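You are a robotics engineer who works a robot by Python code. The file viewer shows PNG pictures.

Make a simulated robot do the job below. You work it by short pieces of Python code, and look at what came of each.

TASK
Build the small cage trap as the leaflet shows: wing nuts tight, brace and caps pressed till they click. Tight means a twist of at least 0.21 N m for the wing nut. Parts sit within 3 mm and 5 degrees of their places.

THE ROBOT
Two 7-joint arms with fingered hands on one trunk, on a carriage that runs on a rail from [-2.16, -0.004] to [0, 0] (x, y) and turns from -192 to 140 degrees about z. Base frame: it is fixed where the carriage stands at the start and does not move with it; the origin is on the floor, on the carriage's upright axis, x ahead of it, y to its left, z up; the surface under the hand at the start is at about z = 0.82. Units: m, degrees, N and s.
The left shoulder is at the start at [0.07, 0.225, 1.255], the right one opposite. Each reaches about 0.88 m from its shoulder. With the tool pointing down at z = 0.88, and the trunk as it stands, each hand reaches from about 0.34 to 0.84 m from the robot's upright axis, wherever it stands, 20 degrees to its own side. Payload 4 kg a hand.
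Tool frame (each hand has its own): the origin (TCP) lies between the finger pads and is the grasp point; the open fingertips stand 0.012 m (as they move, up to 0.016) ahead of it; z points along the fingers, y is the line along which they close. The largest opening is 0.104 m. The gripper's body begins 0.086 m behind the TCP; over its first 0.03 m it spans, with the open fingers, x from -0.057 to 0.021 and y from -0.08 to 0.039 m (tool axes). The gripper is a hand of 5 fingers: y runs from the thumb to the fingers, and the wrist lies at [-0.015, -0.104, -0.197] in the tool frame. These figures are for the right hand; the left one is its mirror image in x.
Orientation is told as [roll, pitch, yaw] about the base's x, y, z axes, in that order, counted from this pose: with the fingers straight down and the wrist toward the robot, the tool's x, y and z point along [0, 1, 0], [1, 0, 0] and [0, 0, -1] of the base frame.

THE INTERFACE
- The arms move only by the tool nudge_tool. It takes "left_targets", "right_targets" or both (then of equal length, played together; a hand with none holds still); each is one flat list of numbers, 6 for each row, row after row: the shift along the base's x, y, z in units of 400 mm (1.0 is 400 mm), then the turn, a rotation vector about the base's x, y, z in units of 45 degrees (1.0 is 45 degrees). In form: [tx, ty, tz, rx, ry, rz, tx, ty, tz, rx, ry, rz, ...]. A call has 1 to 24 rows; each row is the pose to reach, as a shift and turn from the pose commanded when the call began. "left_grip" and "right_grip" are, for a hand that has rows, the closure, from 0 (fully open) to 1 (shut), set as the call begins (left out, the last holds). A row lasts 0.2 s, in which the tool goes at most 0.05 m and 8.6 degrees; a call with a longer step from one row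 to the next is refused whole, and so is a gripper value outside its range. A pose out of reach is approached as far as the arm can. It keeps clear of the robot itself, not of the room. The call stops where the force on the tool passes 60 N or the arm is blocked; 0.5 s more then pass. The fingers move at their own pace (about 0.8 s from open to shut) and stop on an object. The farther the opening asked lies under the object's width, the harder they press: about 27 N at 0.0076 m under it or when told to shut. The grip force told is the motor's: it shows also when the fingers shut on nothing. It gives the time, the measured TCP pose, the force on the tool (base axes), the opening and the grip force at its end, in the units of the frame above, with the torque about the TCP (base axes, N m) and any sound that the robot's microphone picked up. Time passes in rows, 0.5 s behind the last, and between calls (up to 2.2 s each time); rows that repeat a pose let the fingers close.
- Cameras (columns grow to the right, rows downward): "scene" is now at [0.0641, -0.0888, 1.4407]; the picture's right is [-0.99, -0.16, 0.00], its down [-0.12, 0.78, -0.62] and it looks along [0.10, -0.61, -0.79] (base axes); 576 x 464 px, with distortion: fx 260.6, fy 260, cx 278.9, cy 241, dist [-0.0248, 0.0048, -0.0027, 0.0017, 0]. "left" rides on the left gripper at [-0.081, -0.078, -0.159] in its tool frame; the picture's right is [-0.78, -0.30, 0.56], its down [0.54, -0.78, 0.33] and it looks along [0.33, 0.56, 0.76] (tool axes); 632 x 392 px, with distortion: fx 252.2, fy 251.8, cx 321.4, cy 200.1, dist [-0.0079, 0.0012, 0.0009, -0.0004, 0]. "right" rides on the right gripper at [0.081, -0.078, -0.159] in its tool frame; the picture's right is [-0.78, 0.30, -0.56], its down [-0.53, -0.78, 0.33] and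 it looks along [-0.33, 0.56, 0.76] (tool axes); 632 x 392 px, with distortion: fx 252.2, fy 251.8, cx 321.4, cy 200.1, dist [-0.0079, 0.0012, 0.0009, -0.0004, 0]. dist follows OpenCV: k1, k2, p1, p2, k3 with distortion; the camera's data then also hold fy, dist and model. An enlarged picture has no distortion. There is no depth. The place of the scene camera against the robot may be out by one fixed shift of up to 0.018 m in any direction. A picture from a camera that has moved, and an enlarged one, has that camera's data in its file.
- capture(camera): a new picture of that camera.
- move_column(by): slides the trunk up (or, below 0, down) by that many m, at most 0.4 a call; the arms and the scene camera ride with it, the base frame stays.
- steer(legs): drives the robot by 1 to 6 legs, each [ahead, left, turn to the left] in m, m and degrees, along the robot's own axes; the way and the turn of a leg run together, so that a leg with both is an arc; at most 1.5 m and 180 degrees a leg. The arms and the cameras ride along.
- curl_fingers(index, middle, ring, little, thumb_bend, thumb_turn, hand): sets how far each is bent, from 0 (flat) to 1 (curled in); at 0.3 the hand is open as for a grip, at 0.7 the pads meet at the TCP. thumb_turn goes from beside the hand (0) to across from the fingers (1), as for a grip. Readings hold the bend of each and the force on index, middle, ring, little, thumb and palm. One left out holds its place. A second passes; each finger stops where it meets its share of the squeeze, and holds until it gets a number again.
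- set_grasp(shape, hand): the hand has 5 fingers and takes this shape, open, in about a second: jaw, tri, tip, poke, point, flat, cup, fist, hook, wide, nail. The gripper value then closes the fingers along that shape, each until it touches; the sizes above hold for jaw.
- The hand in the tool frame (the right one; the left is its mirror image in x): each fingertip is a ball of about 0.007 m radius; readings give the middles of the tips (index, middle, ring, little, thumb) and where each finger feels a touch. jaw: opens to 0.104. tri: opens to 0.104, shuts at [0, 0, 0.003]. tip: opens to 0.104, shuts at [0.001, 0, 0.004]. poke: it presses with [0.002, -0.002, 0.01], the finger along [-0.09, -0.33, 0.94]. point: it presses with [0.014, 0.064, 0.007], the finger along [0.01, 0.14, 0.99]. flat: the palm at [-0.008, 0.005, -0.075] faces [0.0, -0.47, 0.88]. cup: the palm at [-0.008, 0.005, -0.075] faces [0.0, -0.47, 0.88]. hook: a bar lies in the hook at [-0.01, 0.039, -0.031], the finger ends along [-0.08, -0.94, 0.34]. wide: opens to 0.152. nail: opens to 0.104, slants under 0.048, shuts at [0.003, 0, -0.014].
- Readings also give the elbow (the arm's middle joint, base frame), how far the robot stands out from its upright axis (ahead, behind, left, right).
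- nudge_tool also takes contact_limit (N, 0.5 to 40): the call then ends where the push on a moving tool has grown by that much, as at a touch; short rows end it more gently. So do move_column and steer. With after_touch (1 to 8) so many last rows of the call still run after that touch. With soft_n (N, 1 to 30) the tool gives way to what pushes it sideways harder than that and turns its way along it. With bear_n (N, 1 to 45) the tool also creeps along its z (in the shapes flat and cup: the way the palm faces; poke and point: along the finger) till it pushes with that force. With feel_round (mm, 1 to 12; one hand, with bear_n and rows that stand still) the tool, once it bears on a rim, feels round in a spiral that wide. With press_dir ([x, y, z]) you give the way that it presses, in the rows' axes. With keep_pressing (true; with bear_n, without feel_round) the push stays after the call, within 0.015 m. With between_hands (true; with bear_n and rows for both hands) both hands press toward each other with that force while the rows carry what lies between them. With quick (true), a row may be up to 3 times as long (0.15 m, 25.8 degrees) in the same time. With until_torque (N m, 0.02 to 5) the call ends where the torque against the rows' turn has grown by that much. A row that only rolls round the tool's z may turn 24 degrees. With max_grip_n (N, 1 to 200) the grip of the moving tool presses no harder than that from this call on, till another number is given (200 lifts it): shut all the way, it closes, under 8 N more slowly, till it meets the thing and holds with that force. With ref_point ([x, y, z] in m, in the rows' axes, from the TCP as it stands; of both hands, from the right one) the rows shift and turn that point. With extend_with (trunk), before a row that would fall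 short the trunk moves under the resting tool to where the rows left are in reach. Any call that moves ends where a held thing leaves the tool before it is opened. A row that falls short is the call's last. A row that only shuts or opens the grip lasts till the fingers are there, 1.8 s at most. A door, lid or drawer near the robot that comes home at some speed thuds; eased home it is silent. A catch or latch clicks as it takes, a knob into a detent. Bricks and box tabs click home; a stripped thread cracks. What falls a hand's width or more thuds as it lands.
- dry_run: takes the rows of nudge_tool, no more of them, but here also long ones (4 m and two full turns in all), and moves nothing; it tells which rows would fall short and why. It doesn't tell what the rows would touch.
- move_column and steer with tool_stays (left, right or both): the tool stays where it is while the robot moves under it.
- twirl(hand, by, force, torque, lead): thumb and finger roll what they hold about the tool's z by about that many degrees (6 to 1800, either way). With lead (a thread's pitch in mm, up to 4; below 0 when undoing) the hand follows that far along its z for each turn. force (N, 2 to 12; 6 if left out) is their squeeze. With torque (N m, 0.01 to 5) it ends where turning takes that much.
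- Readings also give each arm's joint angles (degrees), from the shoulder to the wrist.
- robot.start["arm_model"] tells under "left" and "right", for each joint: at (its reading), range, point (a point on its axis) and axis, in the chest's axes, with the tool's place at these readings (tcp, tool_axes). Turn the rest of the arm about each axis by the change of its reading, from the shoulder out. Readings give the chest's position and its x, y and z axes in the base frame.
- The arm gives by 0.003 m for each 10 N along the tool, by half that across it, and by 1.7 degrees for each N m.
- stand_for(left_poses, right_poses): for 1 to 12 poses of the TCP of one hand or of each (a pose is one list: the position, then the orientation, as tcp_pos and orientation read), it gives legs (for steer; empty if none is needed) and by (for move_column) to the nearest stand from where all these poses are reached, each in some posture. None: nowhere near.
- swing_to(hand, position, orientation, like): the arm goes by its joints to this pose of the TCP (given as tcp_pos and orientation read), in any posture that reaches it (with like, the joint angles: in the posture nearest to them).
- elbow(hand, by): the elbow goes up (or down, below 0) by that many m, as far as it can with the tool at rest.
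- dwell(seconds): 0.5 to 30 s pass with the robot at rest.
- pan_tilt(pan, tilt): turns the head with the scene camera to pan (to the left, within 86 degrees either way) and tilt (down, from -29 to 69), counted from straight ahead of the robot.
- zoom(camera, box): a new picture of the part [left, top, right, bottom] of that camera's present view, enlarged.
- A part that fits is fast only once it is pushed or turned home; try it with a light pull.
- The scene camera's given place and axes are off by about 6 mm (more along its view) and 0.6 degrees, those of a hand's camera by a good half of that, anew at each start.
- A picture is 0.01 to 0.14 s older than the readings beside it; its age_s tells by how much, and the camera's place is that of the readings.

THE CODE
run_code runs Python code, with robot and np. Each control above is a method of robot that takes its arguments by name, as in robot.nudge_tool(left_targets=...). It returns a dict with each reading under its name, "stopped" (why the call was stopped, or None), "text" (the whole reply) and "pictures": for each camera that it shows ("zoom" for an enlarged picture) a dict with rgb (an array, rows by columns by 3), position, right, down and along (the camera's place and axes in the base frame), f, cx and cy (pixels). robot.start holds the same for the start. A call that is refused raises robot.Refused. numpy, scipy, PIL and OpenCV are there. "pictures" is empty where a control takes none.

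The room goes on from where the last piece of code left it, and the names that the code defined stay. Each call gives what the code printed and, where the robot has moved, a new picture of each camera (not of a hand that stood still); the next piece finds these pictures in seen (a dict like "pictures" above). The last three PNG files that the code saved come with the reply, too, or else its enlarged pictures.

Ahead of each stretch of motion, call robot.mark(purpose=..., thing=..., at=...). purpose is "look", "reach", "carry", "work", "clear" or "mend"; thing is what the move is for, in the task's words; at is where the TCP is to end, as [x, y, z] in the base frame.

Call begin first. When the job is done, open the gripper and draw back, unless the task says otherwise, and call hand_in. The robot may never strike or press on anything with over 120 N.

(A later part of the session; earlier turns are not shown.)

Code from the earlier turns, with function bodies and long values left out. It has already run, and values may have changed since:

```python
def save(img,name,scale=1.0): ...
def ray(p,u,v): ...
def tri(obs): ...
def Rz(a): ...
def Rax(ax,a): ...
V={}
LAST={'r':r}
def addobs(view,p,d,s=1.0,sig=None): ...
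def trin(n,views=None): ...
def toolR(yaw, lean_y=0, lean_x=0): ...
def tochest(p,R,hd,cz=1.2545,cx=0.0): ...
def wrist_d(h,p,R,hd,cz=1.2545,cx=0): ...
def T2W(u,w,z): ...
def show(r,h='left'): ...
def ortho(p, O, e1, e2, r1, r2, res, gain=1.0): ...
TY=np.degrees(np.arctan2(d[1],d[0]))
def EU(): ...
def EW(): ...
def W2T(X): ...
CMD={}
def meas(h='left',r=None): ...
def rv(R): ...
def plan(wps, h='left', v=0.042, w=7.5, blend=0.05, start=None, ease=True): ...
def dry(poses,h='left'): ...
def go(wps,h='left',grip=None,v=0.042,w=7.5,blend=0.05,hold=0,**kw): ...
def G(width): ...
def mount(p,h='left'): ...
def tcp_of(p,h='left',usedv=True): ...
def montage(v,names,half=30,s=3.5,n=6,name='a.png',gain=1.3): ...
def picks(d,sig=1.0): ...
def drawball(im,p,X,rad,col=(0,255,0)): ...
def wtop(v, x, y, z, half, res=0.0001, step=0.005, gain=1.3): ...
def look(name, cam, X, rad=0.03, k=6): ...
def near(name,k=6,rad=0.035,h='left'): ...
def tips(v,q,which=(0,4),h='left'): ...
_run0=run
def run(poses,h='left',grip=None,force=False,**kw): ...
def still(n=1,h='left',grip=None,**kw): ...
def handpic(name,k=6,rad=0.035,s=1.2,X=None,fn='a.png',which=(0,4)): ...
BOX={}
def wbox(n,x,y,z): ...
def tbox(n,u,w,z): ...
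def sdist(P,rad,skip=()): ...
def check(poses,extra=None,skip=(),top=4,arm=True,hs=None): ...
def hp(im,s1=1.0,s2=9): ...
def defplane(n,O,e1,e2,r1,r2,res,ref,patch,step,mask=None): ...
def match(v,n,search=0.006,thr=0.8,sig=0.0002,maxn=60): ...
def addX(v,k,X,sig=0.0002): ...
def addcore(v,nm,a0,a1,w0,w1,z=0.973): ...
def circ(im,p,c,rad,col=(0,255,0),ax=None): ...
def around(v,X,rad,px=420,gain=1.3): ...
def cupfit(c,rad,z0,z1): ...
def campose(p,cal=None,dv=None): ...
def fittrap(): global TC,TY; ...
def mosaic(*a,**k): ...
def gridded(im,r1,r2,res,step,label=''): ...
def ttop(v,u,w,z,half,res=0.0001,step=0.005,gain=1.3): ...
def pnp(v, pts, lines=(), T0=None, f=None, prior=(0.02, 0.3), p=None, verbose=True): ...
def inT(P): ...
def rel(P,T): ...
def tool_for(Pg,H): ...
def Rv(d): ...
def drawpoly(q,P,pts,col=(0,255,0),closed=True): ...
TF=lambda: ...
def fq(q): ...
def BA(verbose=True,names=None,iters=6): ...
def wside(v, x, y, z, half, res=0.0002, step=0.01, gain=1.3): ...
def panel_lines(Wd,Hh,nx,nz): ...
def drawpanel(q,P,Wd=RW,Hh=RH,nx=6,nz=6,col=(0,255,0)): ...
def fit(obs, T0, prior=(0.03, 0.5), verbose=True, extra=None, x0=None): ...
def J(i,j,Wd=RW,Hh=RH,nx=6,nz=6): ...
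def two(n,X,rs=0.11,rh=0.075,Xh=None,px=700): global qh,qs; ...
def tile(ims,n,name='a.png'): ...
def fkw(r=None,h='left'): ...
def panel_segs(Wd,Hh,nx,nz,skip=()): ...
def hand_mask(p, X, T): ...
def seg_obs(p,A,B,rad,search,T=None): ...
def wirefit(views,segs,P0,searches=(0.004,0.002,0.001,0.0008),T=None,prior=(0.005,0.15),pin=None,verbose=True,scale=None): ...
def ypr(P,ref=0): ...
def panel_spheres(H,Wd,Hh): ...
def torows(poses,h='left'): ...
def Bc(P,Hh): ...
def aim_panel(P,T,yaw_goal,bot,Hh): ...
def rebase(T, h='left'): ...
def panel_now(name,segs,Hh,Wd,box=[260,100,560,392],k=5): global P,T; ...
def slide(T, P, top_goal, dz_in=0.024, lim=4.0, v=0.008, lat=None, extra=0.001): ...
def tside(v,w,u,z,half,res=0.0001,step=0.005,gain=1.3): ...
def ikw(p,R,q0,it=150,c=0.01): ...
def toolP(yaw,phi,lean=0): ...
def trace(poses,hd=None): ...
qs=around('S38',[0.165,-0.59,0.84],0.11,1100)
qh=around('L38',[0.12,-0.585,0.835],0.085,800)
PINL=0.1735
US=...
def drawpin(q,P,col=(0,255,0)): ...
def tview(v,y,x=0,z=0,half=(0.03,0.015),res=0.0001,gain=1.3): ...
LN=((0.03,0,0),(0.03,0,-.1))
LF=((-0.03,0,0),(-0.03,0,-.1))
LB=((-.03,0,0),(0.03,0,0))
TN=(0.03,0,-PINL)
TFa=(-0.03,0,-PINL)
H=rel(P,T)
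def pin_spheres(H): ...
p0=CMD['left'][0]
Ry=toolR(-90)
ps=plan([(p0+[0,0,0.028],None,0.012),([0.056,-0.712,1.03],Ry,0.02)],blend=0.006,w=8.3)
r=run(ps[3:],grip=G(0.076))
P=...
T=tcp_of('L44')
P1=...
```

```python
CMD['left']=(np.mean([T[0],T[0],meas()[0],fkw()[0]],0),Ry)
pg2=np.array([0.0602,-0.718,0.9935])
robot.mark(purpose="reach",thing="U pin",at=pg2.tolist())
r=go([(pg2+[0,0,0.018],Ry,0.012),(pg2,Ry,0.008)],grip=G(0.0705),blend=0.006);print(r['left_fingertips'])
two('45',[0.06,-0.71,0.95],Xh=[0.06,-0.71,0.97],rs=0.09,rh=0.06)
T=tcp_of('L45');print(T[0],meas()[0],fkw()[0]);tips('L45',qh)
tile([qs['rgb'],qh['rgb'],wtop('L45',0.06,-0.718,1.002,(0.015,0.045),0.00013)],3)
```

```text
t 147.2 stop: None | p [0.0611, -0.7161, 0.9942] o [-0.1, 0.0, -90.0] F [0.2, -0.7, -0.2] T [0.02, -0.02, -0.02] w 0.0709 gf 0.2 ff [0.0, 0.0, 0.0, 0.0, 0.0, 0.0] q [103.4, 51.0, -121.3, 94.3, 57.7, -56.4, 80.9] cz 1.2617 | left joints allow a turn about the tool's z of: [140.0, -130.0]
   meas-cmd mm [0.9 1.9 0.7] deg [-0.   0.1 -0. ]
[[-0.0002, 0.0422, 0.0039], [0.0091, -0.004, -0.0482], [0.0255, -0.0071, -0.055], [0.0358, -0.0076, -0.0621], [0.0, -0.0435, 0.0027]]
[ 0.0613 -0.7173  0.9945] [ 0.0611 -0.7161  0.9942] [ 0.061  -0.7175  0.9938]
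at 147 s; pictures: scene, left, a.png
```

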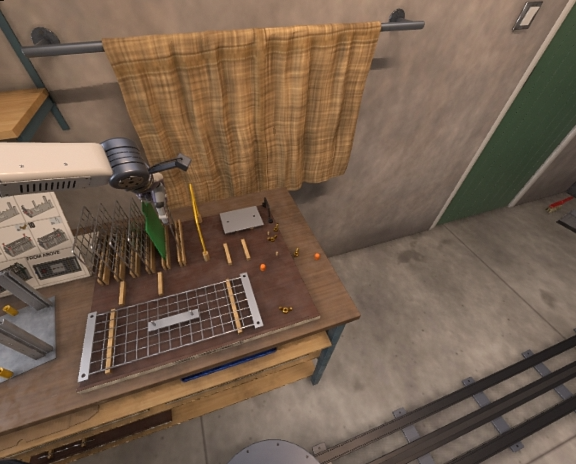

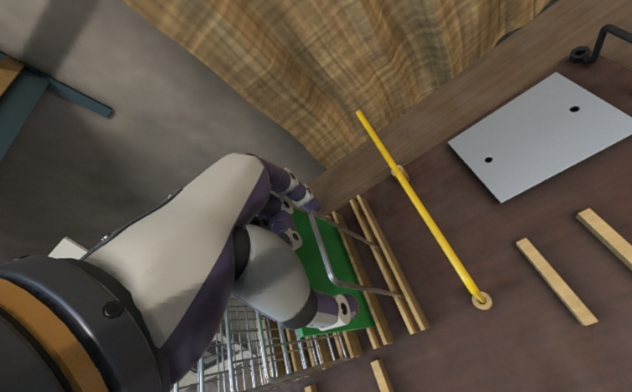

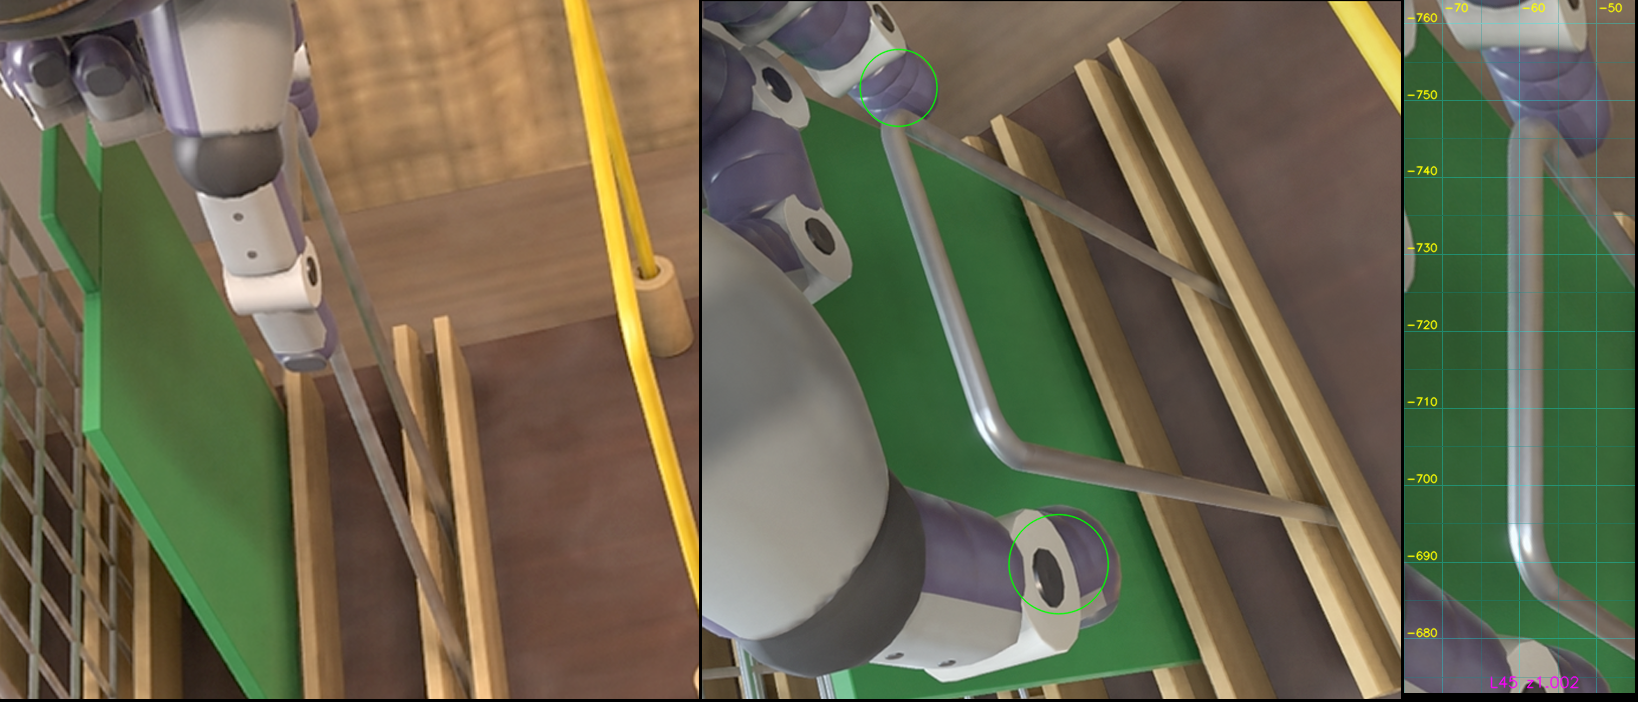

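```python
p0=CMD['left'][0]
r=go([(p0+[-0.0016,-0.0005,0],None,0.004)])
r=still(1,grip=1.0,max_grip_n=7);print(r['left_fingertips'])
robot.mark(purpose="carry",thing="U pin",at=T2W(0.2235,0.25,0.893).tolist())
p0=CMD['left'][0]
r=go([(p0+[0,0,0.04],None,0.012)]);print(r['left_fingertips'])
two('46',[0.06,-0.71,0.95],Xh=[0.06,-0.71,0.97],rs=0.12,rh=0.085)
T=tcp_of('L46');print(T[0],meas()[0],fkw()[0])
P=wirefit(['L46'],US,(T[0]+[0,0.001,0.0078],Rz(90)@Rax([1,0,0],-1.5)),T=T,searches=(0.005,0.003,0.002,0.001,0.0008),prior=(0.0006,0.1));print(P[0],ypr(P));H=rel(P,T);print(H[0])
drawpin(qs,P);drawpin(qh,P);tips('L46',qh);tile([qs['rgb'],qh['rgb']],2)
```

```text
t 147.8 stop: None | p [0.0593, -0.7179, 0.9948] o [-0.1, 0.0, -90.0] F [-0.3, 0.8, 0.0] T [0.0, -0.02, -0.02] w 0.0709 gf 0.1 ff [0.0, 0.0, 0.0, 0.0, 0.0, 0.1] q [103.3, 50.8, -121.2, 94.1, 57.8, -56.4, 80.9] cz 1.2617 | left joints allow a turn about the tool's z of: [130.0, -130.0]
   meas-cmd mm [0.7 0.6 1.3] deg [-0.   0.1 -0. ]
t 148.7 stop: None | p [0.0594, -0.7179, 0.9947] o [-0.1, 0.0, -90.0] F [0.5, -1.0, -0.7] T [0.03, -0.04, 0.02] w 0.0606 gf 6.6 ff [4.2, 0.1, 0.0, 0.0, 4.4, 0.0] q [103.3, 50.8, -121.2, 94.1, 57.8, -56.4, 80.9] cz 1.2617 | left joints allow a turn about the tool's z of: [130.0, -130.0]
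   meas-cmd mm [0.8 0.6 1.2] deg [-0.   0.1 -0. ]
[[-0.0007, 0.0371, 0.0043], [0.0086, -0.0042, -0.0493], [0.0251, -0.0071, -0.0569], [0.0362, -0.0078, -0.0627], [0.0, -0.0372, 0.0032]]
t 150.2 stop: stopped in row 5 (left hand): the held thing left the tool; the commanded pose is now the measured one | p [0.0592, -0.7164, 1.0221] o [-0.1, 0.0, -90.0] F [-0.9, 0.3, 0.4] T [-0.02, -0.01, 0.02] w 0.0254 gf 6.8 ff [0.1, 0.0, 0.0, 0.0, 0.1, 0.0] q [105.6, 51.8, -119.3, 95.3, 60.3, -59.3, 78.2] cz 1.2617 | left joints allow a turn about the tool's z of: [140.0, -130.0] / stopped in row 5 (left hand): the held thing left the tool; the commanded pose is now the measured one
[[-0.0006, 0.0148, 0.0017], [0.0093, -0.0022, -0.0593], [0.0246, -0.0034, -0.0658], [0.0375, -0.0057, -0.0714], [-0.0011, -0.0138, 0.0008]]
[ 0.0596 -0.7147  1.0233] [ 0.0592 -0.7164  1.0221] [ 0.0594 -0.7164  1.0215]
wirefit n 22 inl 19 med mm 0.02 sd [0.47 0.38 0.6  0.23 0.27 0.48] 
[ 0.0599 -0.7133  1.0311] [92.94 -0.07  0.54]
[ 0.0004 -0.0014 -0.0078]
at 151 s; pictures: scene, left, a.png
```

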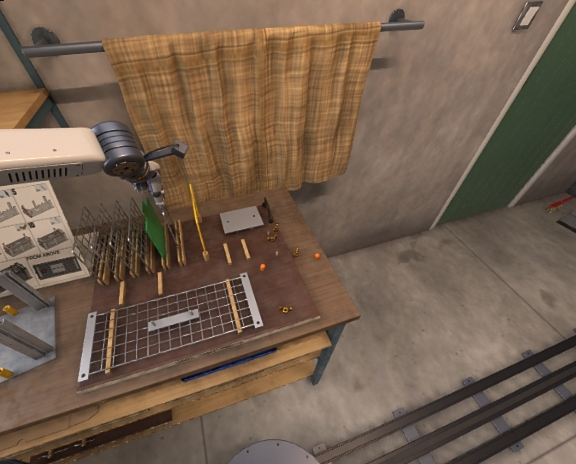

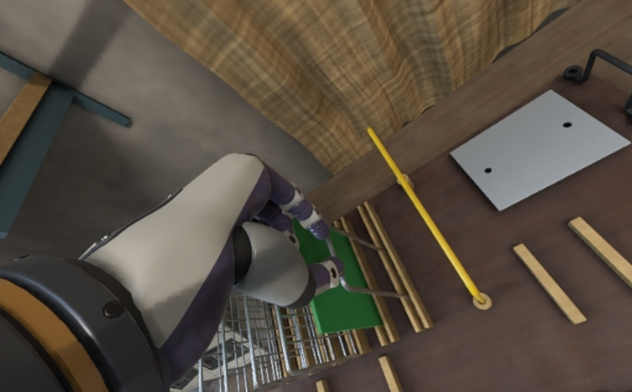

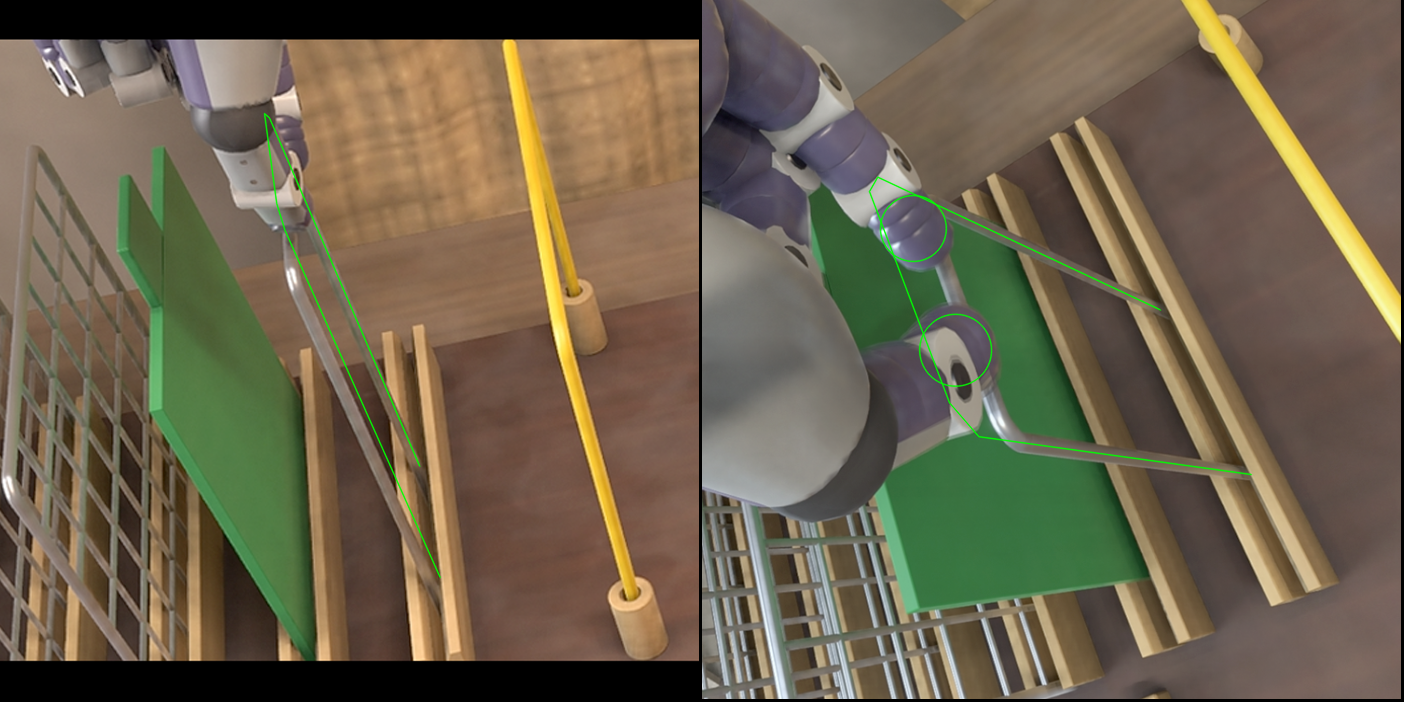

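```python
import inspect
print(meas())
```

```text
(array([ 0.0592, -0.7164,  1.0221]), array([[ 1.    ,  0.    , -0.0017],
       [ 0.    , -1.    , -0.    ],
       [-0.0017,  0.    , -1.    ]]))
at 151 s; pictures: none, as the robot has not moved
```

```python
X=np.array([[0.059,-0.717,1.0],[0.06,-0.717,0.85]])
two('47',X,0.07,0.05)
save(qs['rgb'],'a.png');save(qh['rgb'],'b.png')
print(LAST['r']['text'])
```

```text
Traceback (most recent call last):
  File "code99", line 3, in <module>
    two('47',X,0.07,0.05)
    ~~~^^^^^^^^^^^^^^^^^^
  File "code66", line 14, in two
    qs=around('S'+n,X,rs,px);qh=around('L'+n,Xh,rh,px)
  File "code36", line 8, in around
    p=C(v);u,w_=proj(p,X)[0];rr=rad*p['f']/((np.array(X)-p['position'])@p['along']);return crop(p,[u-rr,w_-rr,u+rr,w_+rr],None,px/2/rr,gain=gain)
                                                                                           ~~~~^^^^^^^^^^^^^^^^^^^^^^^^^^^^^^^^^^^^^^^^^^^^^^^^^^
  File "code13", line 3, in crop
    x0,y0,x1,y1=[int(round(b)) for b in box]
                     ~~~~~^^^
TypeError: type numpy.ndarray doesn't define __round__ method
at 151 s; pictures: none, as the robot has not moved
```

```python
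X=np.array([0.059,-0.717,0.94])
two('47',X,0.13,0.09)
save(qs['rgb'],'a.png');save(qh['rgb'],'b.png')
print(LAST['r']['text'])
```

```text
time_s: 150.2
left_tcp_pos: [0.0592, -0.7164, 1.0221]
left_orientation: [-0.1, 0.0, -90.0]
left_contact_force: [-0.9, 0.3, 0.4]
left_torque: [-0.02, -0.01, 0.02]
left_gripper_width: 0.0254
left_gripper_force: 6.8
left_shape: tip
left_bend: [0.65, 1.0, 1.0, 1.0, 0.62, 1.0]
left_finger forces: [0.1, 0.0, 0.0, 0.0, 0.1, 0.0]
left_fingertips: [[-0.0006, 0.0148, 0.0017], [0.0093, -0.0022, -0.0593], [0.0246, -0.0034, -0.0658], [0.0375, -0.0057, -0.0714], [-0.0011, -0.0138, 0.0008]]
left_joint angles: [105.6, 51.8, -119.3, 95.3, 60.3, -59.3, 78.2]
left_elbow: [0.336, -0.4488, 1.3133]
right_tcp_pos: [-0.7371, 0.0565, 1.0753]
right_orientation: [0.1, 0.0, -112.3]
right_contact_force: [-0.1, 0.9, -0.5]
right_torque: [-0.02, 0.04, 0.0]
right_gripper_width: 0.1037
right_gripper_force: 0.1
right_shape: jaw
right_bend: [0.3, 0.3, 0.3, 0.3, 0.3, 0.97]
right_finger forces: [0.0, 0.1, 0.0, 0.0, 0.0, 0.0]
right_fingertips: [[0.0062, 0.0574, 0.0027], [-0.0113, 0.0592, 0.0049], [-0.0281, 0.0589, -0.0002], [-0.043, 0.0571, -0.0197], [-0.0004, -0.0592, 0.0012]]
right_joint angles: [31.2, 130.6, -81.3, 89.8, -1.2, 40.5, 96.6]
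right_elbow: [-0.446, 0.2186, 1.4406]
left joints allow a turn about the tool's z of: [140.0, -130.0]
trunk travel left (down, up): [-0.757, 0.183]
robot x, y, heading: [-0.0016, 0.0009, -112.4]
stands out: [1.027, 0.228, 0.56, 2.248]
chest position: [0.001, -0.0016, 1.2617]
chest axes: [[-0.3808, -0.9247, -0.0001], [0.9247, -0.3808, -0.0003], [0.0002, -0.0002, 1.0]]
head pan, tilt: [4.0, 48.0]
stopped in row 5 (left hand): the held thing left the tool; the commanded pose is now the measured one
at 151 s; pictures: a.png, b.png
```

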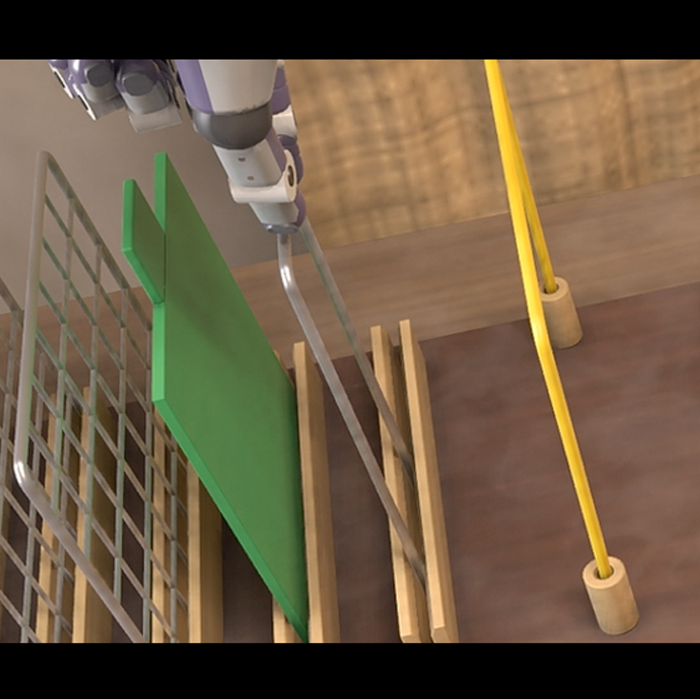

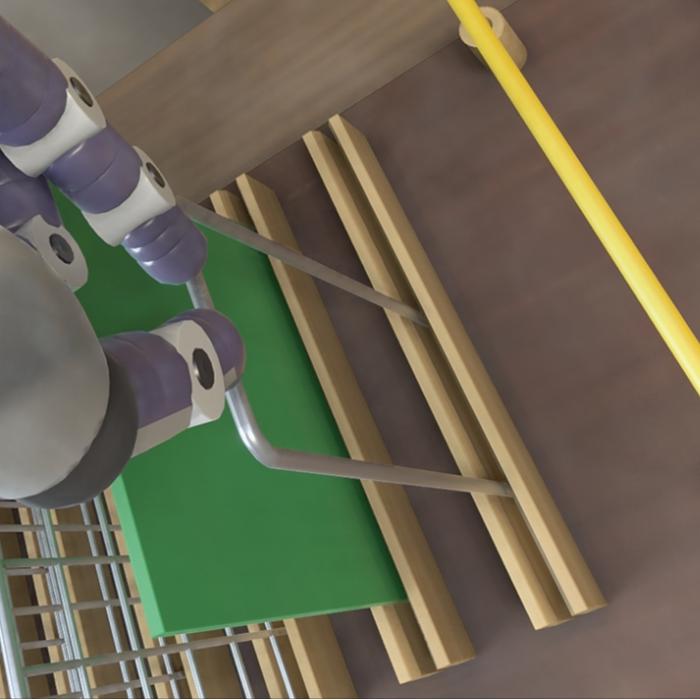

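```python
print(list(V.keys())[-24:])
for k in list(V.keys())[-10:]:
    rd=V[k]['rd'];print(k,V[k]['rgb'].shape,rd.get('time_s'),rd.get('left_tcp_pos'),rd.get('left_gripper_width'),rd.get('left_fingertips')[0],rd.get('left_fingertips')[4],rd.get('left_finger forces'))
c=robot.capture(camera='scene')['pictures']['scene']
import cv2
save(cv2.resize(c['rgb'],None,fx=2,fy=2,interpolation=cv2.INTER_CUBIC),'c.png')
```

```text
['L35', 'S36', 'S37', 'L37', 'S38', 'L38', 'L39', 'L39m', 'L40', 'L40b', 'S41', 'L41', 'S42', 'L42', 'S43', 'L43', 'S44', 'L44', 'S45', 'L45', 'S46', 'L46', 'S47', 'L47']
S43 (473, 592, 3) 139.3 [0.0549, -0.7185, 1.0032] 0.0 [-0.0028, 0.003, 0.0042] [-0.0004, -0.0031, 0.0019] [0.0, 0.0, 0.1, 0.0, 0.0, 0.0]
L43 (755, 761, 3) 139.3 [0.0549, -0.7185, 1.0032] 0.0 [-0.0028, 0.003, 0.0042] [-0.0004, -0.0031, 0.0019] [0.0, 0.0, 0.1, 0.0, 0.0, 0.0]
S44 (469, 586, 3) 145.5 [0.0543, -0.7145, 1.0318] 0.0749 [-0.0003, 0.0439, 0.0037] [-0.0003, -0.0463, 0.0034] [0.0, 0.0, 0.0, 0.0, 0.1, 0.0]
L44 (686, 692, 3) 145.5 [0.0543, -0.7145, 1.0318] 0.0749 [-0.0003, 0.0439, 0.0037] [-0.0003, -0.0463, 0.0034] [0.0, 0.0, 0.0, 0.0, 0.1, 0.0]
S45 (469, 586, 3) 147.2 [0.0611, -0.7161, 0.9942] 0.0709 [-0.0002, 0.0422, 0.0039] [0.0, -0.0435, 0.0027] [0.0, 0.0, 0.0, 0.0, 0.0, 0.0]
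L45 (593, 638, 3) 147.2 [0.0611, -0.7161, 0.9942] 0.0709 [-0.0002, 0.0422, 0.0039] [0.0, -0.0435, 0.0027] [0.0, 0.0, 0.0, 0.0, 0.0, 0.0]
S46 (469, 586, 3) 150.2 [0.0592, -0.7164, 1.0221] 0.0254 [-0.0006, 0.0148, 0.0017] [-0.0011, -0.0138, 0.0008] [0.1, 0.0, 0.0, 0.0, 0.1, 0.0]
L46 (755, 756, 3) 150.2 [0.0592, -0.7164, 1.0221] 0.0254 [-0.0006, 0.0148, 0.0017] [-0.0011, -0.0138, 0.0008] [0.1, 0.0, 0.0, 0.0, 0.1, 0.0]
S47 (469, 586, 3) 150.2 [0.0592, -0.7164, 1.0221] 0.0254 [-0.0006, 0.0148, 0.0017] [-0.0011, -0.0138, 0.0008] [0.1, 0.0, 0.0, 0.0, 0.1, 0.0]
L47 (714, 719, 3) 150.2 [0.0592, -0.7164, 1.0221] 0.0254 [-0.0006, 0.0148, 0.0017] [-0.0011, -0.0138, 0.0008] [0.1, 0.0, 0.0, 0.0, 0.1, 0.0]
at 151 s; pictures: c.png
```

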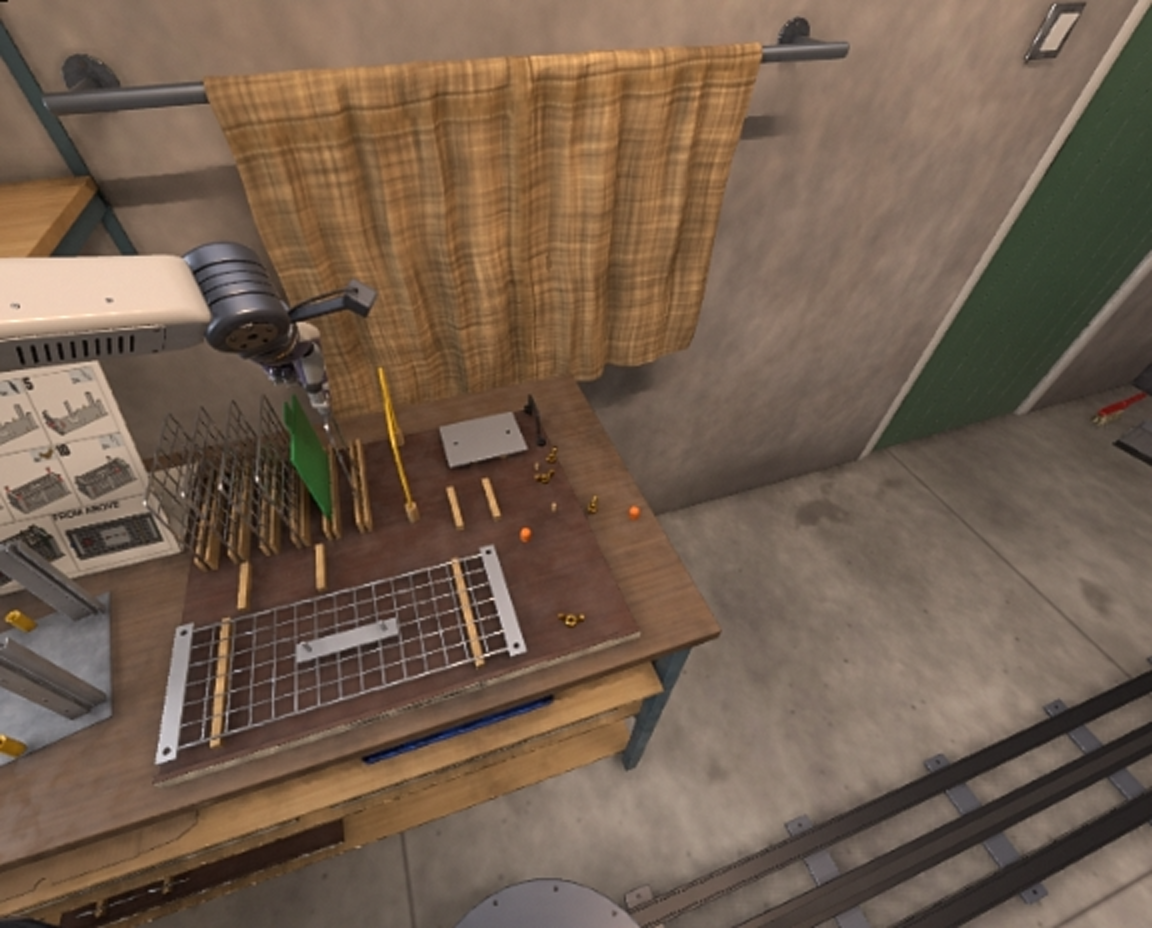

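```python
X=np.array([0.059,-0.717,0.985])
ims=[]
for n in ('45','47'):
    for c_ in 'SL':
        q=around(c_+n,X,0.06,560);tips('L'+n,q) if c_=='L' else None;ims.append(q['rgb'])
tile(ims,2,'a.png')
print(tcp_of('L45')[0],tcp_of('L47')[0])
```

```text
[ 0.0613 -0.7173  0.9945] [ 0.0597 -0.7149  1.0233]
at 151 s; pictures: a.png
```

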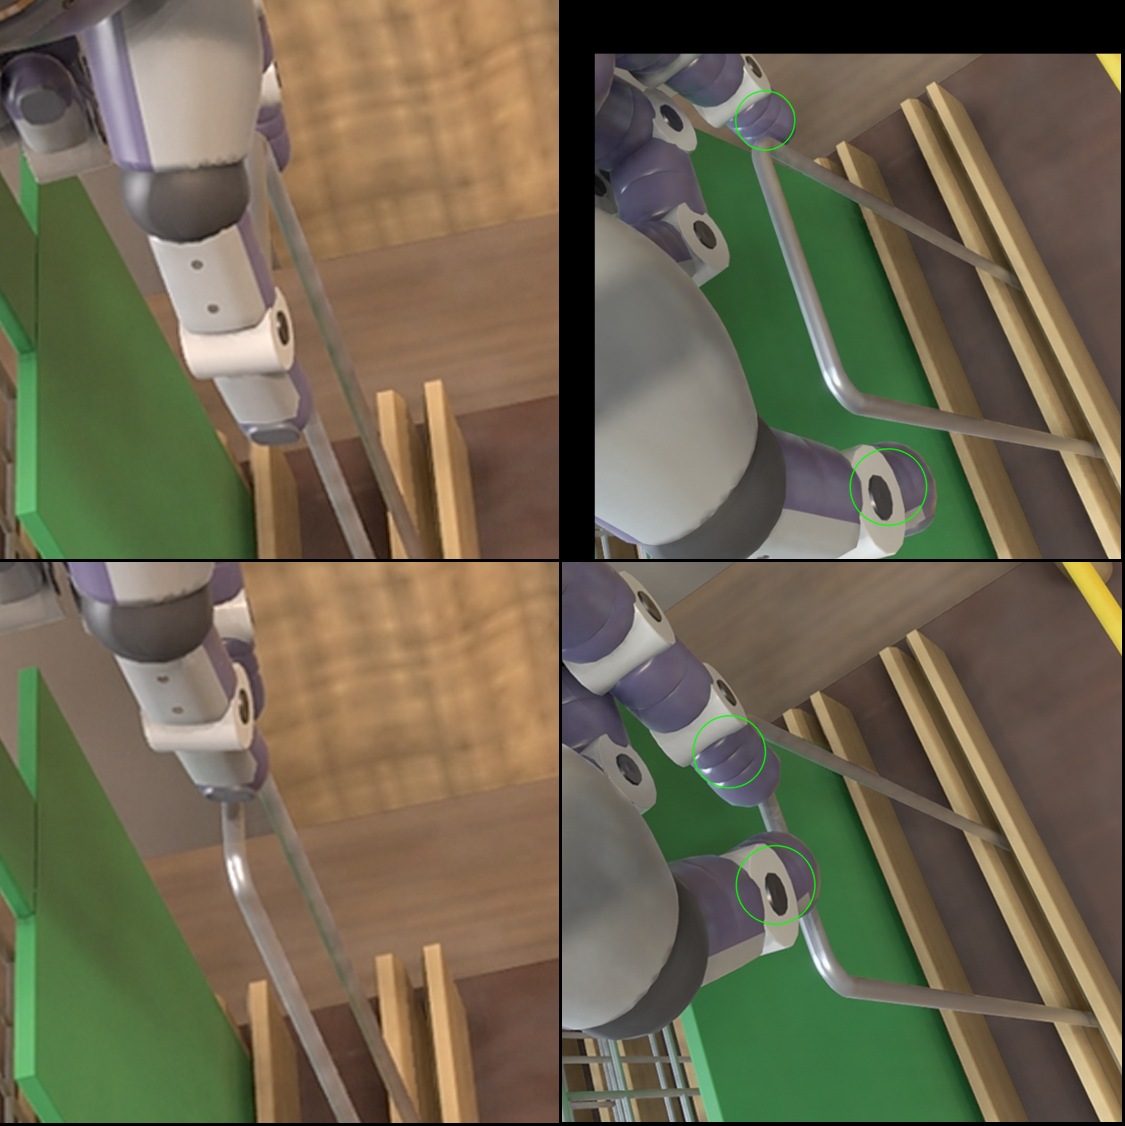

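```python
print(US,PINL)
qs=around('S47',np.array([0.059,-0.717,0.94]),0.13,700);qh=around('L47',np.array([0.059,-0.717,0.94]),0.09,700)
# near leg: top corner and rack entry
a,e=tri([(qs,290,287),(qh,272,460)]);print('near corner',a,e)
def line3(p1,a1,b1,p2,a2,b2):
    ns=[];ds=[]
    for p,a,b in((p1,a1,b1),(p2,a2,b2)):
        o,d1=ray(p,*a);_,d2=ray(p,*b);n=np.cross(d1,d2);n/=np.linalg.norm(n);ns.append(n);ds.append(n@o)
    d=np.cross(*ns);d/=np.linalg.norm(d);d*=np.sign(d[2])
    f=lambda z:np.linalg.solve(np.array([ns[0],ns[1],[0,0,1]]),[ds[0],ds[1],z])
    return f,d
f1,d1=line3(qs,(296,297),(424,582),qh,(285,461),(505,490));print(f1(0.83),f1(0.99),d1)
f2,d2=line3(qs,(308,240),(410,472),qh,(195,211),(422,318));print(f2(0.83),f2(0.99),d2)
```

```text
[(array([ 0.03 ,  0.   , -0.009]), array([ 0.03 ,  0.   , -0.023]), 0.002), (array([ 0.03 ,  0.   , -0.024]), array([ 0.03 ,  0.   , -0.038]), 0.002), (array([ 0.03 ,  0.   , -0.039]), array([ 0.03 ,  0.   , -0.053]), 0.002), (array([ 0.03 ,  0.   , -0.054]), array([ 0.03 ,  0.   , -0.068]), 0.002), (array([ 0.03 ,  0.   , -0.069]), array([ 0.03 ,  0.   , -0.083]), 0.002), (array([ 0.03 ,  0.   , -0.084]), array([ 0.03 ,  0.   , -0.098]), 0.002), (array([ 0.03 ,  0.   , -0.099]), array([ 0.03 ,  0.   , -0.113]), 0.002), (array([ 0.03 ,  0.   , -0.114]), array([ 0.03 ,  0.   , -0.128]), 0.002), (array([ 0.03 ,  0.   , -0.129]), array([ 0.03 ,  0.   , -0.143]), 0.002), (array([ 0.03 ,  0.   , -0.144]), array([ 0.03 ,  0.   , -0.158]), 0.002), (array([ 0.03 ,  0.   , -0.159]), array([ 0.03 ,  0.   , -0.173]), 0.002), (array([-0.03 ,  0.   , -0.009]), array([-0.03 ,  0.   , -0.023]), 0.002), (array([-0.03 ,  0.   , -0.024]), array([-0.03 ,  0.   , -0.038]), 0.002), (array([-0.03 ,  0.   , -0.039]), array([-0.03 ,  0.   ,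 -0.053]), 0.002), (array([-0.03 ,  0.   , -0.054]), array([-0.03 ,  0.   , -0.068]), 0.002), (array([-0.03 ,  0.   , -0.069]), array([-0.03 ,  0.   , -0.083]), 0.002), (array([-0.03 ,  0.   , -0.084]), array([-0.03 ,  0.   , -0.098]), 0.002), (array([-0.03 ,  0.   , -0.099]), array([-0.03 ,  0.   , -0.113]), 0.002), (array([-0.03 ,  0.   , -0.114]), array([-0.03 ,  0.   , -0.128]), 0.002), (array([-0.03 ,  0.   , -0.129]), array([-0.03 ,  0.   , -0.143]), 0.002), (array([-0.03 ,  0.   , -0.144]), array([-0.03 ,  0.   , -0.158]), 0.002), (array([-0.03 ,  0.   , -0.159]), array([-0.03 ,  0.   , -0.173]), 0.002), (array([-0.022,  0.   ,  0.   ]), array([-0.011,  0.   ,  0.   ]), 0.002), (array([-0.011,  0.   ,  0.   ]), array([0., 0., 0.]), 0.002), (array([0, 0, 0]), array([0.011, 0.   , 0.   ]), 0.002), (array([0.011, 0.   , 0.   ]), array([0.022, 0.   , 0.   ]), 0.002)] 0.1735
near corner [ 0.0628 -0.6854  0.9997] [0.0, 0.0]
[ 0.0614 -0.6858  0.83  ] [ 0.0623 -0.6853  0.99  ] [0.0058 0.0032 1.    ]
[ 0.0618 -0.7463  0.83  ] [ 0.0641 -0.7473  0.99  ] [ 0.0142 -0.0062  0.9999]
at 151 s; pictures: none, as the robot has not moved
```

```python
Rp0=np.array([[0,1,0],[-1,0,0],[0,0,1.]]).T
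P0=(np.array([0.0632,-0.7163,1.0022]),Rp0)
P=wirefit(['S47','L47'],US,P0,searches=(0.002,0.001,0.0008))
print(P[0],np.degrees(rv(P[1]@Rp0.T)))
for k in('S47','L47'):
    q=around(k,np.array([0.06,-0.717,0.94]),0.11,560);drawpin(q,P);ims.append(q['rgb'])
tile(ims[-2:],2,'a.png')
PIN0=P
ZC=0.0753
def grasp_pin(P,ins=0.0005,tilt=55,tw=7):
    R=P[1]@Rp0.T@Rax([0,1,0],tw)@toolR(-180,tilt)
    ball=P[0]+P[1]@np.array([0.03-ins,0,-ZC])
    return ball-R@np.array([-0.0006,0,0.0039]),R
Tg=grasp_pin(P);H=rel(P,Tg);print(Tg,H)
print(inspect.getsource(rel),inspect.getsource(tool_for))
pre=Tg[0]-0.028*Tg[1][:,2]
BOX['pin']=wbox(0.060,0.066,-0.75,-0.683,0.83,1.005) if False else None;del BOX['pin']
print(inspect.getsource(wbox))
ps=plan([((0.058,-0.675,1.04),toolR(-120,15)),((0.062,-0.635,0.985),toolR(-170,48)),(pre,Tg[1])])
print(dry(ps));check(ps+plan([Tg],start=ps[-1]),top=6)
```

```text
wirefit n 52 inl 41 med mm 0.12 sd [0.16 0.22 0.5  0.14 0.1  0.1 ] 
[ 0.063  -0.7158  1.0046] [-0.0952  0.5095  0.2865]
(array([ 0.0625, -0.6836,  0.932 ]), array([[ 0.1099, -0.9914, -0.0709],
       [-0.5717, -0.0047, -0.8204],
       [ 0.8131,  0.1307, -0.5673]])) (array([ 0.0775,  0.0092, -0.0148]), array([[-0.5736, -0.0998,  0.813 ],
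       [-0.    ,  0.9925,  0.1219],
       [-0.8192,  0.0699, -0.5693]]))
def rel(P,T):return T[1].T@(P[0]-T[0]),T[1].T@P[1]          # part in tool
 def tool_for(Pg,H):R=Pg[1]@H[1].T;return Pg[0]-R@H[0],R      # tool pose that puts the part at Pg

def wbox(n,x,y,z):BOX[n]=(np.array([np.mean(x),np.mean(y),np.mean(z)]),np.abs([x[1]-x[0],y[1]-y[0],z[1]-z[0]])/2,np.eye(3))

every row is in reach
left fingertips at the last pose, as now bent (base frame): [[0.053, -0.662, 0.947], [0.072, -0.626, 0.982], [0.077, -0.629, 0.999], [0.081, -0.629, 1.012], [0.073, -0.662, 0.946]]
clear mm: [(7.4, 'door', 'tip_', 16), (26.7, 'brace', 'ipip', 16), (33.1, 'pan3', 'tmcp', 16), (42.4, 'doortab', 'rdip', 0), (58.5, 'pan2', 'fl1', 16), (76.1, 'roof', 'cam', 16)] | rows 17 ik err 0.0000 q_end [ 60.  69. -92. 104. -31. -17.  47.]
at 151 s; pictures: scene, left, a.png
```

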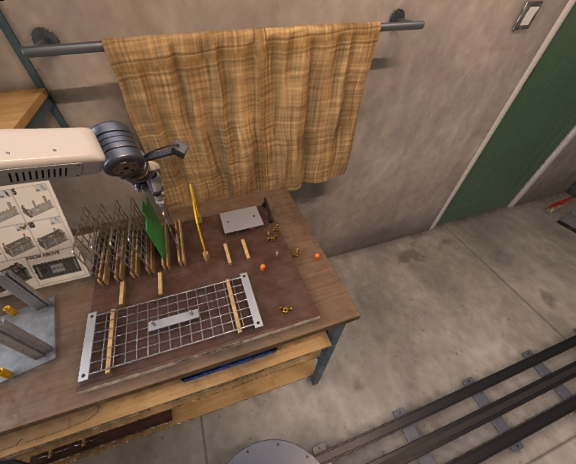

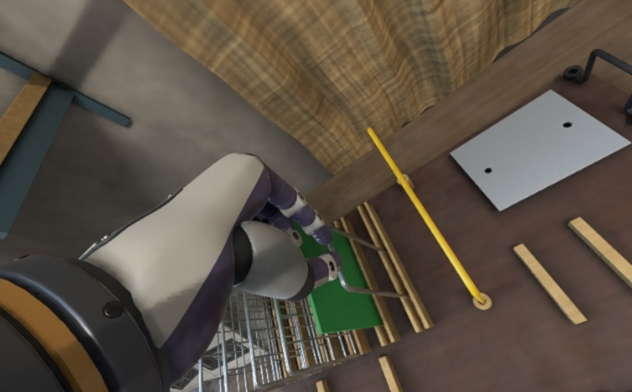

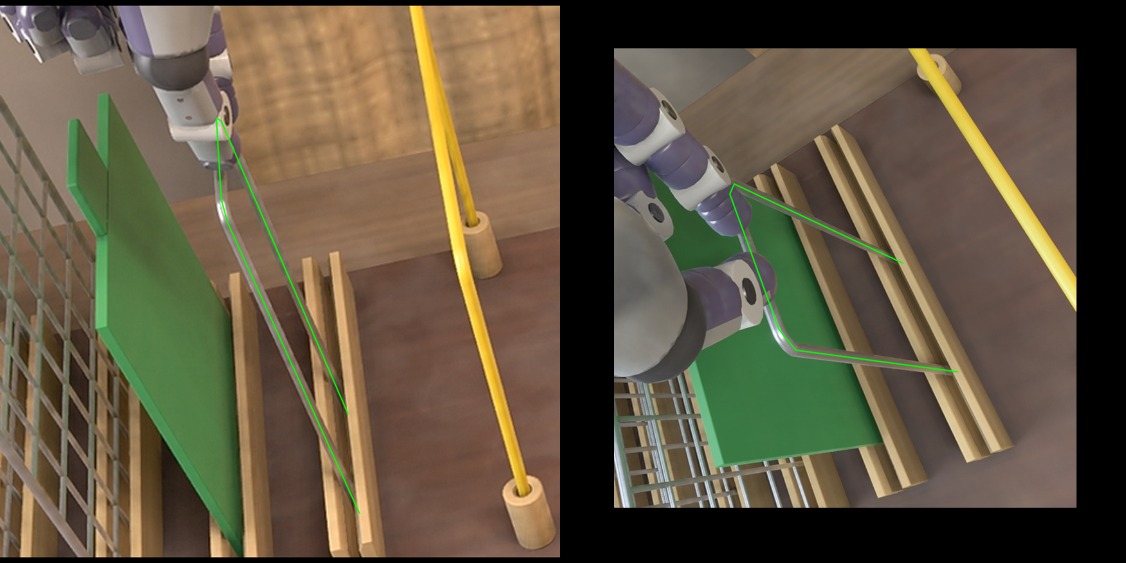

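```python
PIN0=(PIN0[0]-np.array([0,0,0.001]),PIN0[1]);Tg=grasp_pin(PIN0);H=rel(PIN0,Tg)
GP=np.array([0.03,0,-ZC])
def pinpose(pt,psi,th):
    R=Rz(psi)@Rax([1,0,0],th)@Rp0;return np.array(pt)-R@GP,R
def pinpath(H,p0):
    key=[(p0+[0,0,0.03],0,8),(p0+[0,0.02,0.09],0,45),((0.075,-0.61,1.10),15,85),((0.2,-0.56,1.14),60,90),((0.42,-0.47,1.14),115,90),((0.64,-0.35,1.12),165,90),(T2W(0.2235,0.2,1.04),180+TY,90),(T2W(0.2235,0.19,0.923),180+TY,90)]
    return [tool_for(pinpose(*k),H) for k in key]
W=pinpath(H,PIN0[0]+PIN0[1]@GP)
ps2=plan(W,start=Tg)
check([Tg]+ps2,extra=pin_spheres(H),top=7)
print(len(ps2))
print(dry([(pre,Tg[1]),Tg]+W+[tool_for(pinpose(T2W(0.2235,0.095,0.923),180+TY,90),H)]))
```

```text
clear mm: [(0.1, 'tray', 'part', 0), (7.2, 'door', 'tmcp', 2), (8.1, 'table', 'part', 0), (12.1, 'postRN', 'part', 40), (19.2, 'studRN', 'part', 36), (19.8, 'rearpanel', 'part', 40), (26.7, 'brace', 'ipip', 0)] | rows 41 ik err 0.0510 q_end [-31. 106. -93.  88. 148.  39. 103.]
40
left hand would fall short: row 10, 11 (row 10: joint 1, 2 at its end (1 is at the shoulder); short by 0.107 m and 0.0 degrees; another posture of the arm reaches the last pose; with extend_with the robot looks for a place from which the rows are in reach)
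left fingertips at the last pose, as now bent (base frame): [[0.816, -0.378, 0.924], [0.79, -0.347, 0.96], [0.782, -0.331, 0.957], [0.776, -0.319, 0.956], [0.796, -0.383, 0.924]]
at 151 s; pictures: scene
```

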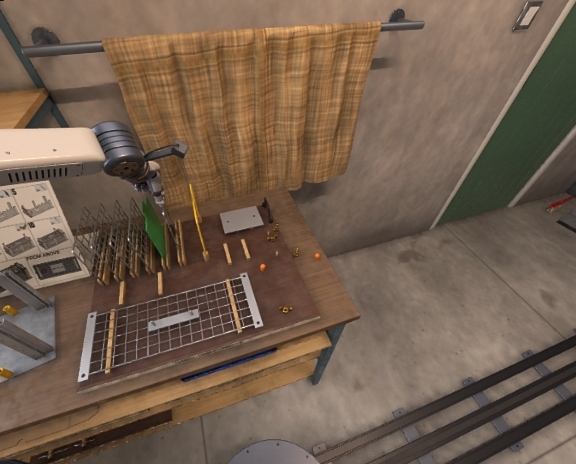

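```python
def rotT(T,a):return Rz(a)@T[0],Rz(a)@T[1]
Tend=tool_for(pinpose(T2W(0.2235,0.095,0.923),180+TY,90),H)
Tpush=(T2W(0.2235,0.20,0.893),toolR(TY,-35))
for dh in (10,15,20,25,30):
    ps_=[Tg]+W[:3]+[rotT(t,-dh) for t in W[3:]+[Tend]]
    print(dh,dry(ps_).split('\n')[0][:230])
```

```text
10 every row is in reach
15 every row is in reach
20 every row is in reach
25 every row is in reach
30 every row is in reach
at 151 s; pictures: scene
```

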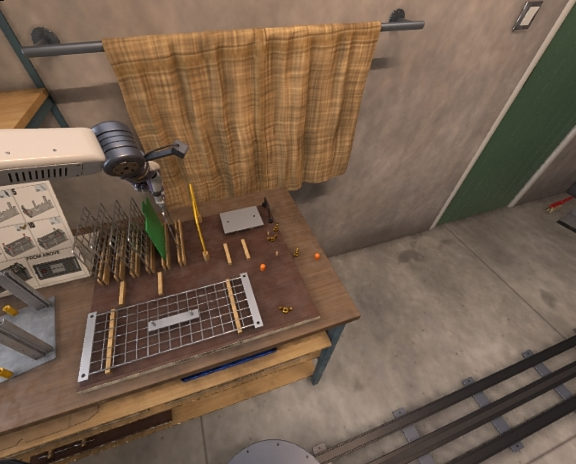

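```python
robot.mark(purpose='mend',thing='U pin',at=[float(x) for x in Tg[0]])
r=robot.steer(legs=[[0,0,15]],tool_stays='left');LAST['r']=r;print(r['stopped'],r['left_tcp_pos'],r['left_orientation'],r['robot x, y, heading'],r['right_tcp_pos'])
r=robot.pan_tilt(pan=42,tilt=44);LAST['r']=r
print(r['text'][-400:])
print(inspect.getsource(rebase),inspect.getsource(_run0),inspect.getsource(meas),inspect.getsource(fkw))
print(CMD['left'],meas())
```

```text
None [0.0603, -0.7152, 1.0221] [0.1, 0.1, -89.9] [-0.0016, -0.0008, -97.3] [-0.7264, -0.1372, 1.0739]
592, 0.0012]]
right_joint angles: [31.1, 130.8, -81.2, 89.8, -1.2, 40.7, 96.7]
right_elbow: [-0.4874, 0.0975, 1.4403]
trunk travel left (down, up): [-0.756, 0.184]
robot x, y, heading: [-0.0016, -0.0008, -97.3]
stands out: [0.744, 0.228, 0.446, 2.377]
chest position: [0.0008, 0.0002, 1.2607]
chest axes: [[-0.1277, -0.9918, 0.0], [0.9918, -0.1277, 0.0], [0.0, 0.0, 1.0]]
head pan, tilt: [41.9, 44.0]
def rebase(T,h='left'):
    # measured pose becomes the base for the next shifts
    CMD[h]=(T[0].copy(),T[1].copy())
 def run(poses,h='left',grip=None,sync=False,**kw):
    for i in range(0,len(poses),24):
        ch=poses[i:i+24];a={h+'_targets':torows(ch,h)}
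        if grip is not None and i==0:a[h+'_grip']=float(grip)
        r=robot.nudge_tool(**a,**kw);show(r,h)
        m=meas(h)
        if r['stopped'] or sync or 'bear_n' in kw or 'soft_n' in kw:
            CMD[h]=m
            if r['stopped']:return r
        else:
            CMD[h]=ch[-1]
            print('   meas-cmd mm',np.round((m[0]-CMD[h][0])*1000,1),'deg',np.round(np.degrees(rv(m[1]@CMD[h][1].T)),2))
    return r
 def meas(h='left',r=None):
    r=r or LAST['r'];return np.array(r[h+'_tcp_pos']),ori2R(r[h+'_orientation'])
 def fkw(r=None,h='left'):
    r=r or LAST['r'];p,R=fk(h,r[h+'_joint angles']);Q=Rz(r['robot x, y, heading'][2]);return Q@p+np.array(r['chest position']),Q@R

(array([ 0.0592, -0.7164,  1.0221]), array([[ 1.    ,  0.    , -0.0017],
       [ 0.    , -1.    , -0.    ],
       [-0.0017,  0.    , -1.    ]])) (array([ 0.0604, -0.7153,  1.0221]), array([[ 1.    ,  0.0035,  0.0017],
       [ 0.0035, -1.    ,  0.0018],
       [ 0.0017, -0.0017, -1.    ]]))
at 156 s; pictures: scene, right, left
```

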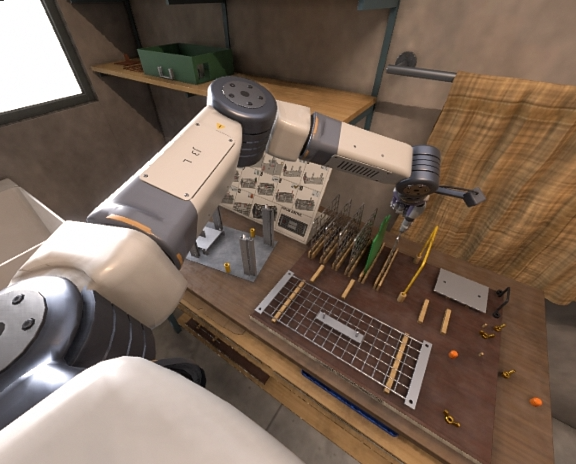

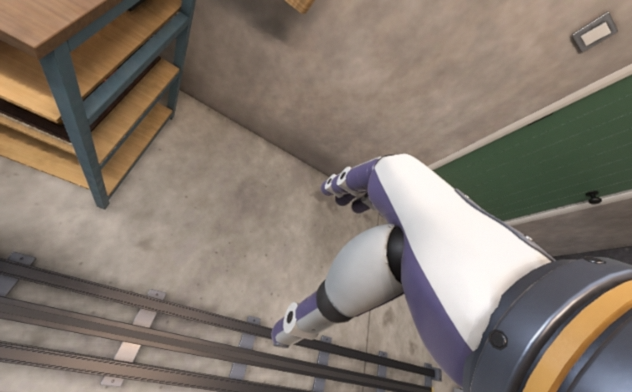

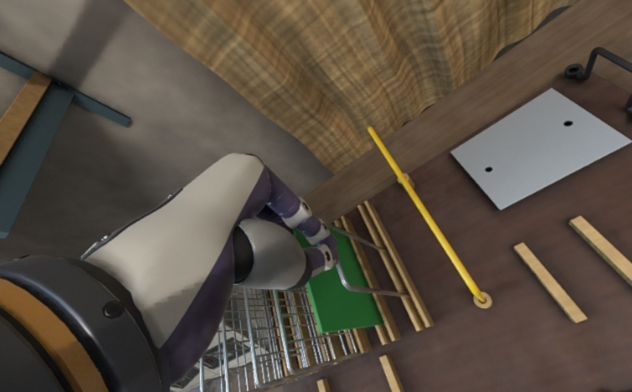

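```python
m=meas();f_=fkw();CMD['left']=(m[0],toolR(-89.95))
pre=Tg[0]-0.022*Tg[1][:,2]
ps=plan([((0.058,-0.675,1.042),toolR(-120,15)),((0.062,-0.632,0.985),toolR(-170,48)),(pre,Tg[1])])
check(ps)
r=run(ps,grip=G(0.010),max_grip_n=6.5)
X=PIN0[0]+PIN0[1]@GP
two('48',X,0.11,0.075)
print(tcp_of('L48')[0],pre)
P=wirefit(['S47','L47','S48','L48'],US,PIN0,searches=(0.002,0.001,0.0008));print(P[0],P[0]+P[1]@GP)
P1=wirefit(['S48','L48'],US,PIN0,searches=(0.002,0.001,0.0008));print(P1[0],P1[0]+P1[1]@GP)
drawpin(qs,P1);drawpin(qh,P1);tips('L48',qh);tile([qs['rgb'],qh['rgb']],2,'a.png')
```

```text
clear mm: [(12.5, 'door', 'tip_', 15), (29.1, 'brace', 'mpip', 14), (36.2, 'pan3', 'tmcp', 15), (42.3, 'doortab', 'rdip', 0)] | rows 16 ik err 0.0000 q_end [ 68.  50. -96.  98.  -7. -14.  23.]
t 161.8 stop: None | p [0.0645, -0.6656, 0.9442] o [55.3, -7.2, -179.5] F [1.4, 0.0, 0.7] T [0.01, 0.02, -0.02] w 0.0 gf 0.0 ff [0.1, 0.1, 0.1, 0.0, 0.0, 0.1] q [75.4, 48.6, -106.2, 98.4, -21.3, -16.1, 42.0] cz 1.2607 | left joints allow a turn about the tool's z of: [40.0, -190.0]
   meas-cmd mm [ 0.4 -0.1  0.7] deg [-0.2  -0.31  0.25]
[ 0.063  -0.6644  0.9443] [ 0.0641 -0.6655  0.9435]
wirefit n 78 inl 49 med mm 0.2 sd [0.12 0.19 0.48 0.12 0.07 0.09] 
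[ 0.063  -0.7159  1.0044] [ 0.0622 -0.6859  0.9292]
wirefit n 29 inl 23 med mm 0.11 sd [0.18 0.96 3.58 0.53 0.11 0.13] 
[ 0.0626 -0.7175  1.0034] [ 0.0618 -0.6872  0.9283]
at 162 s; pictures: scene, left, a.png
```

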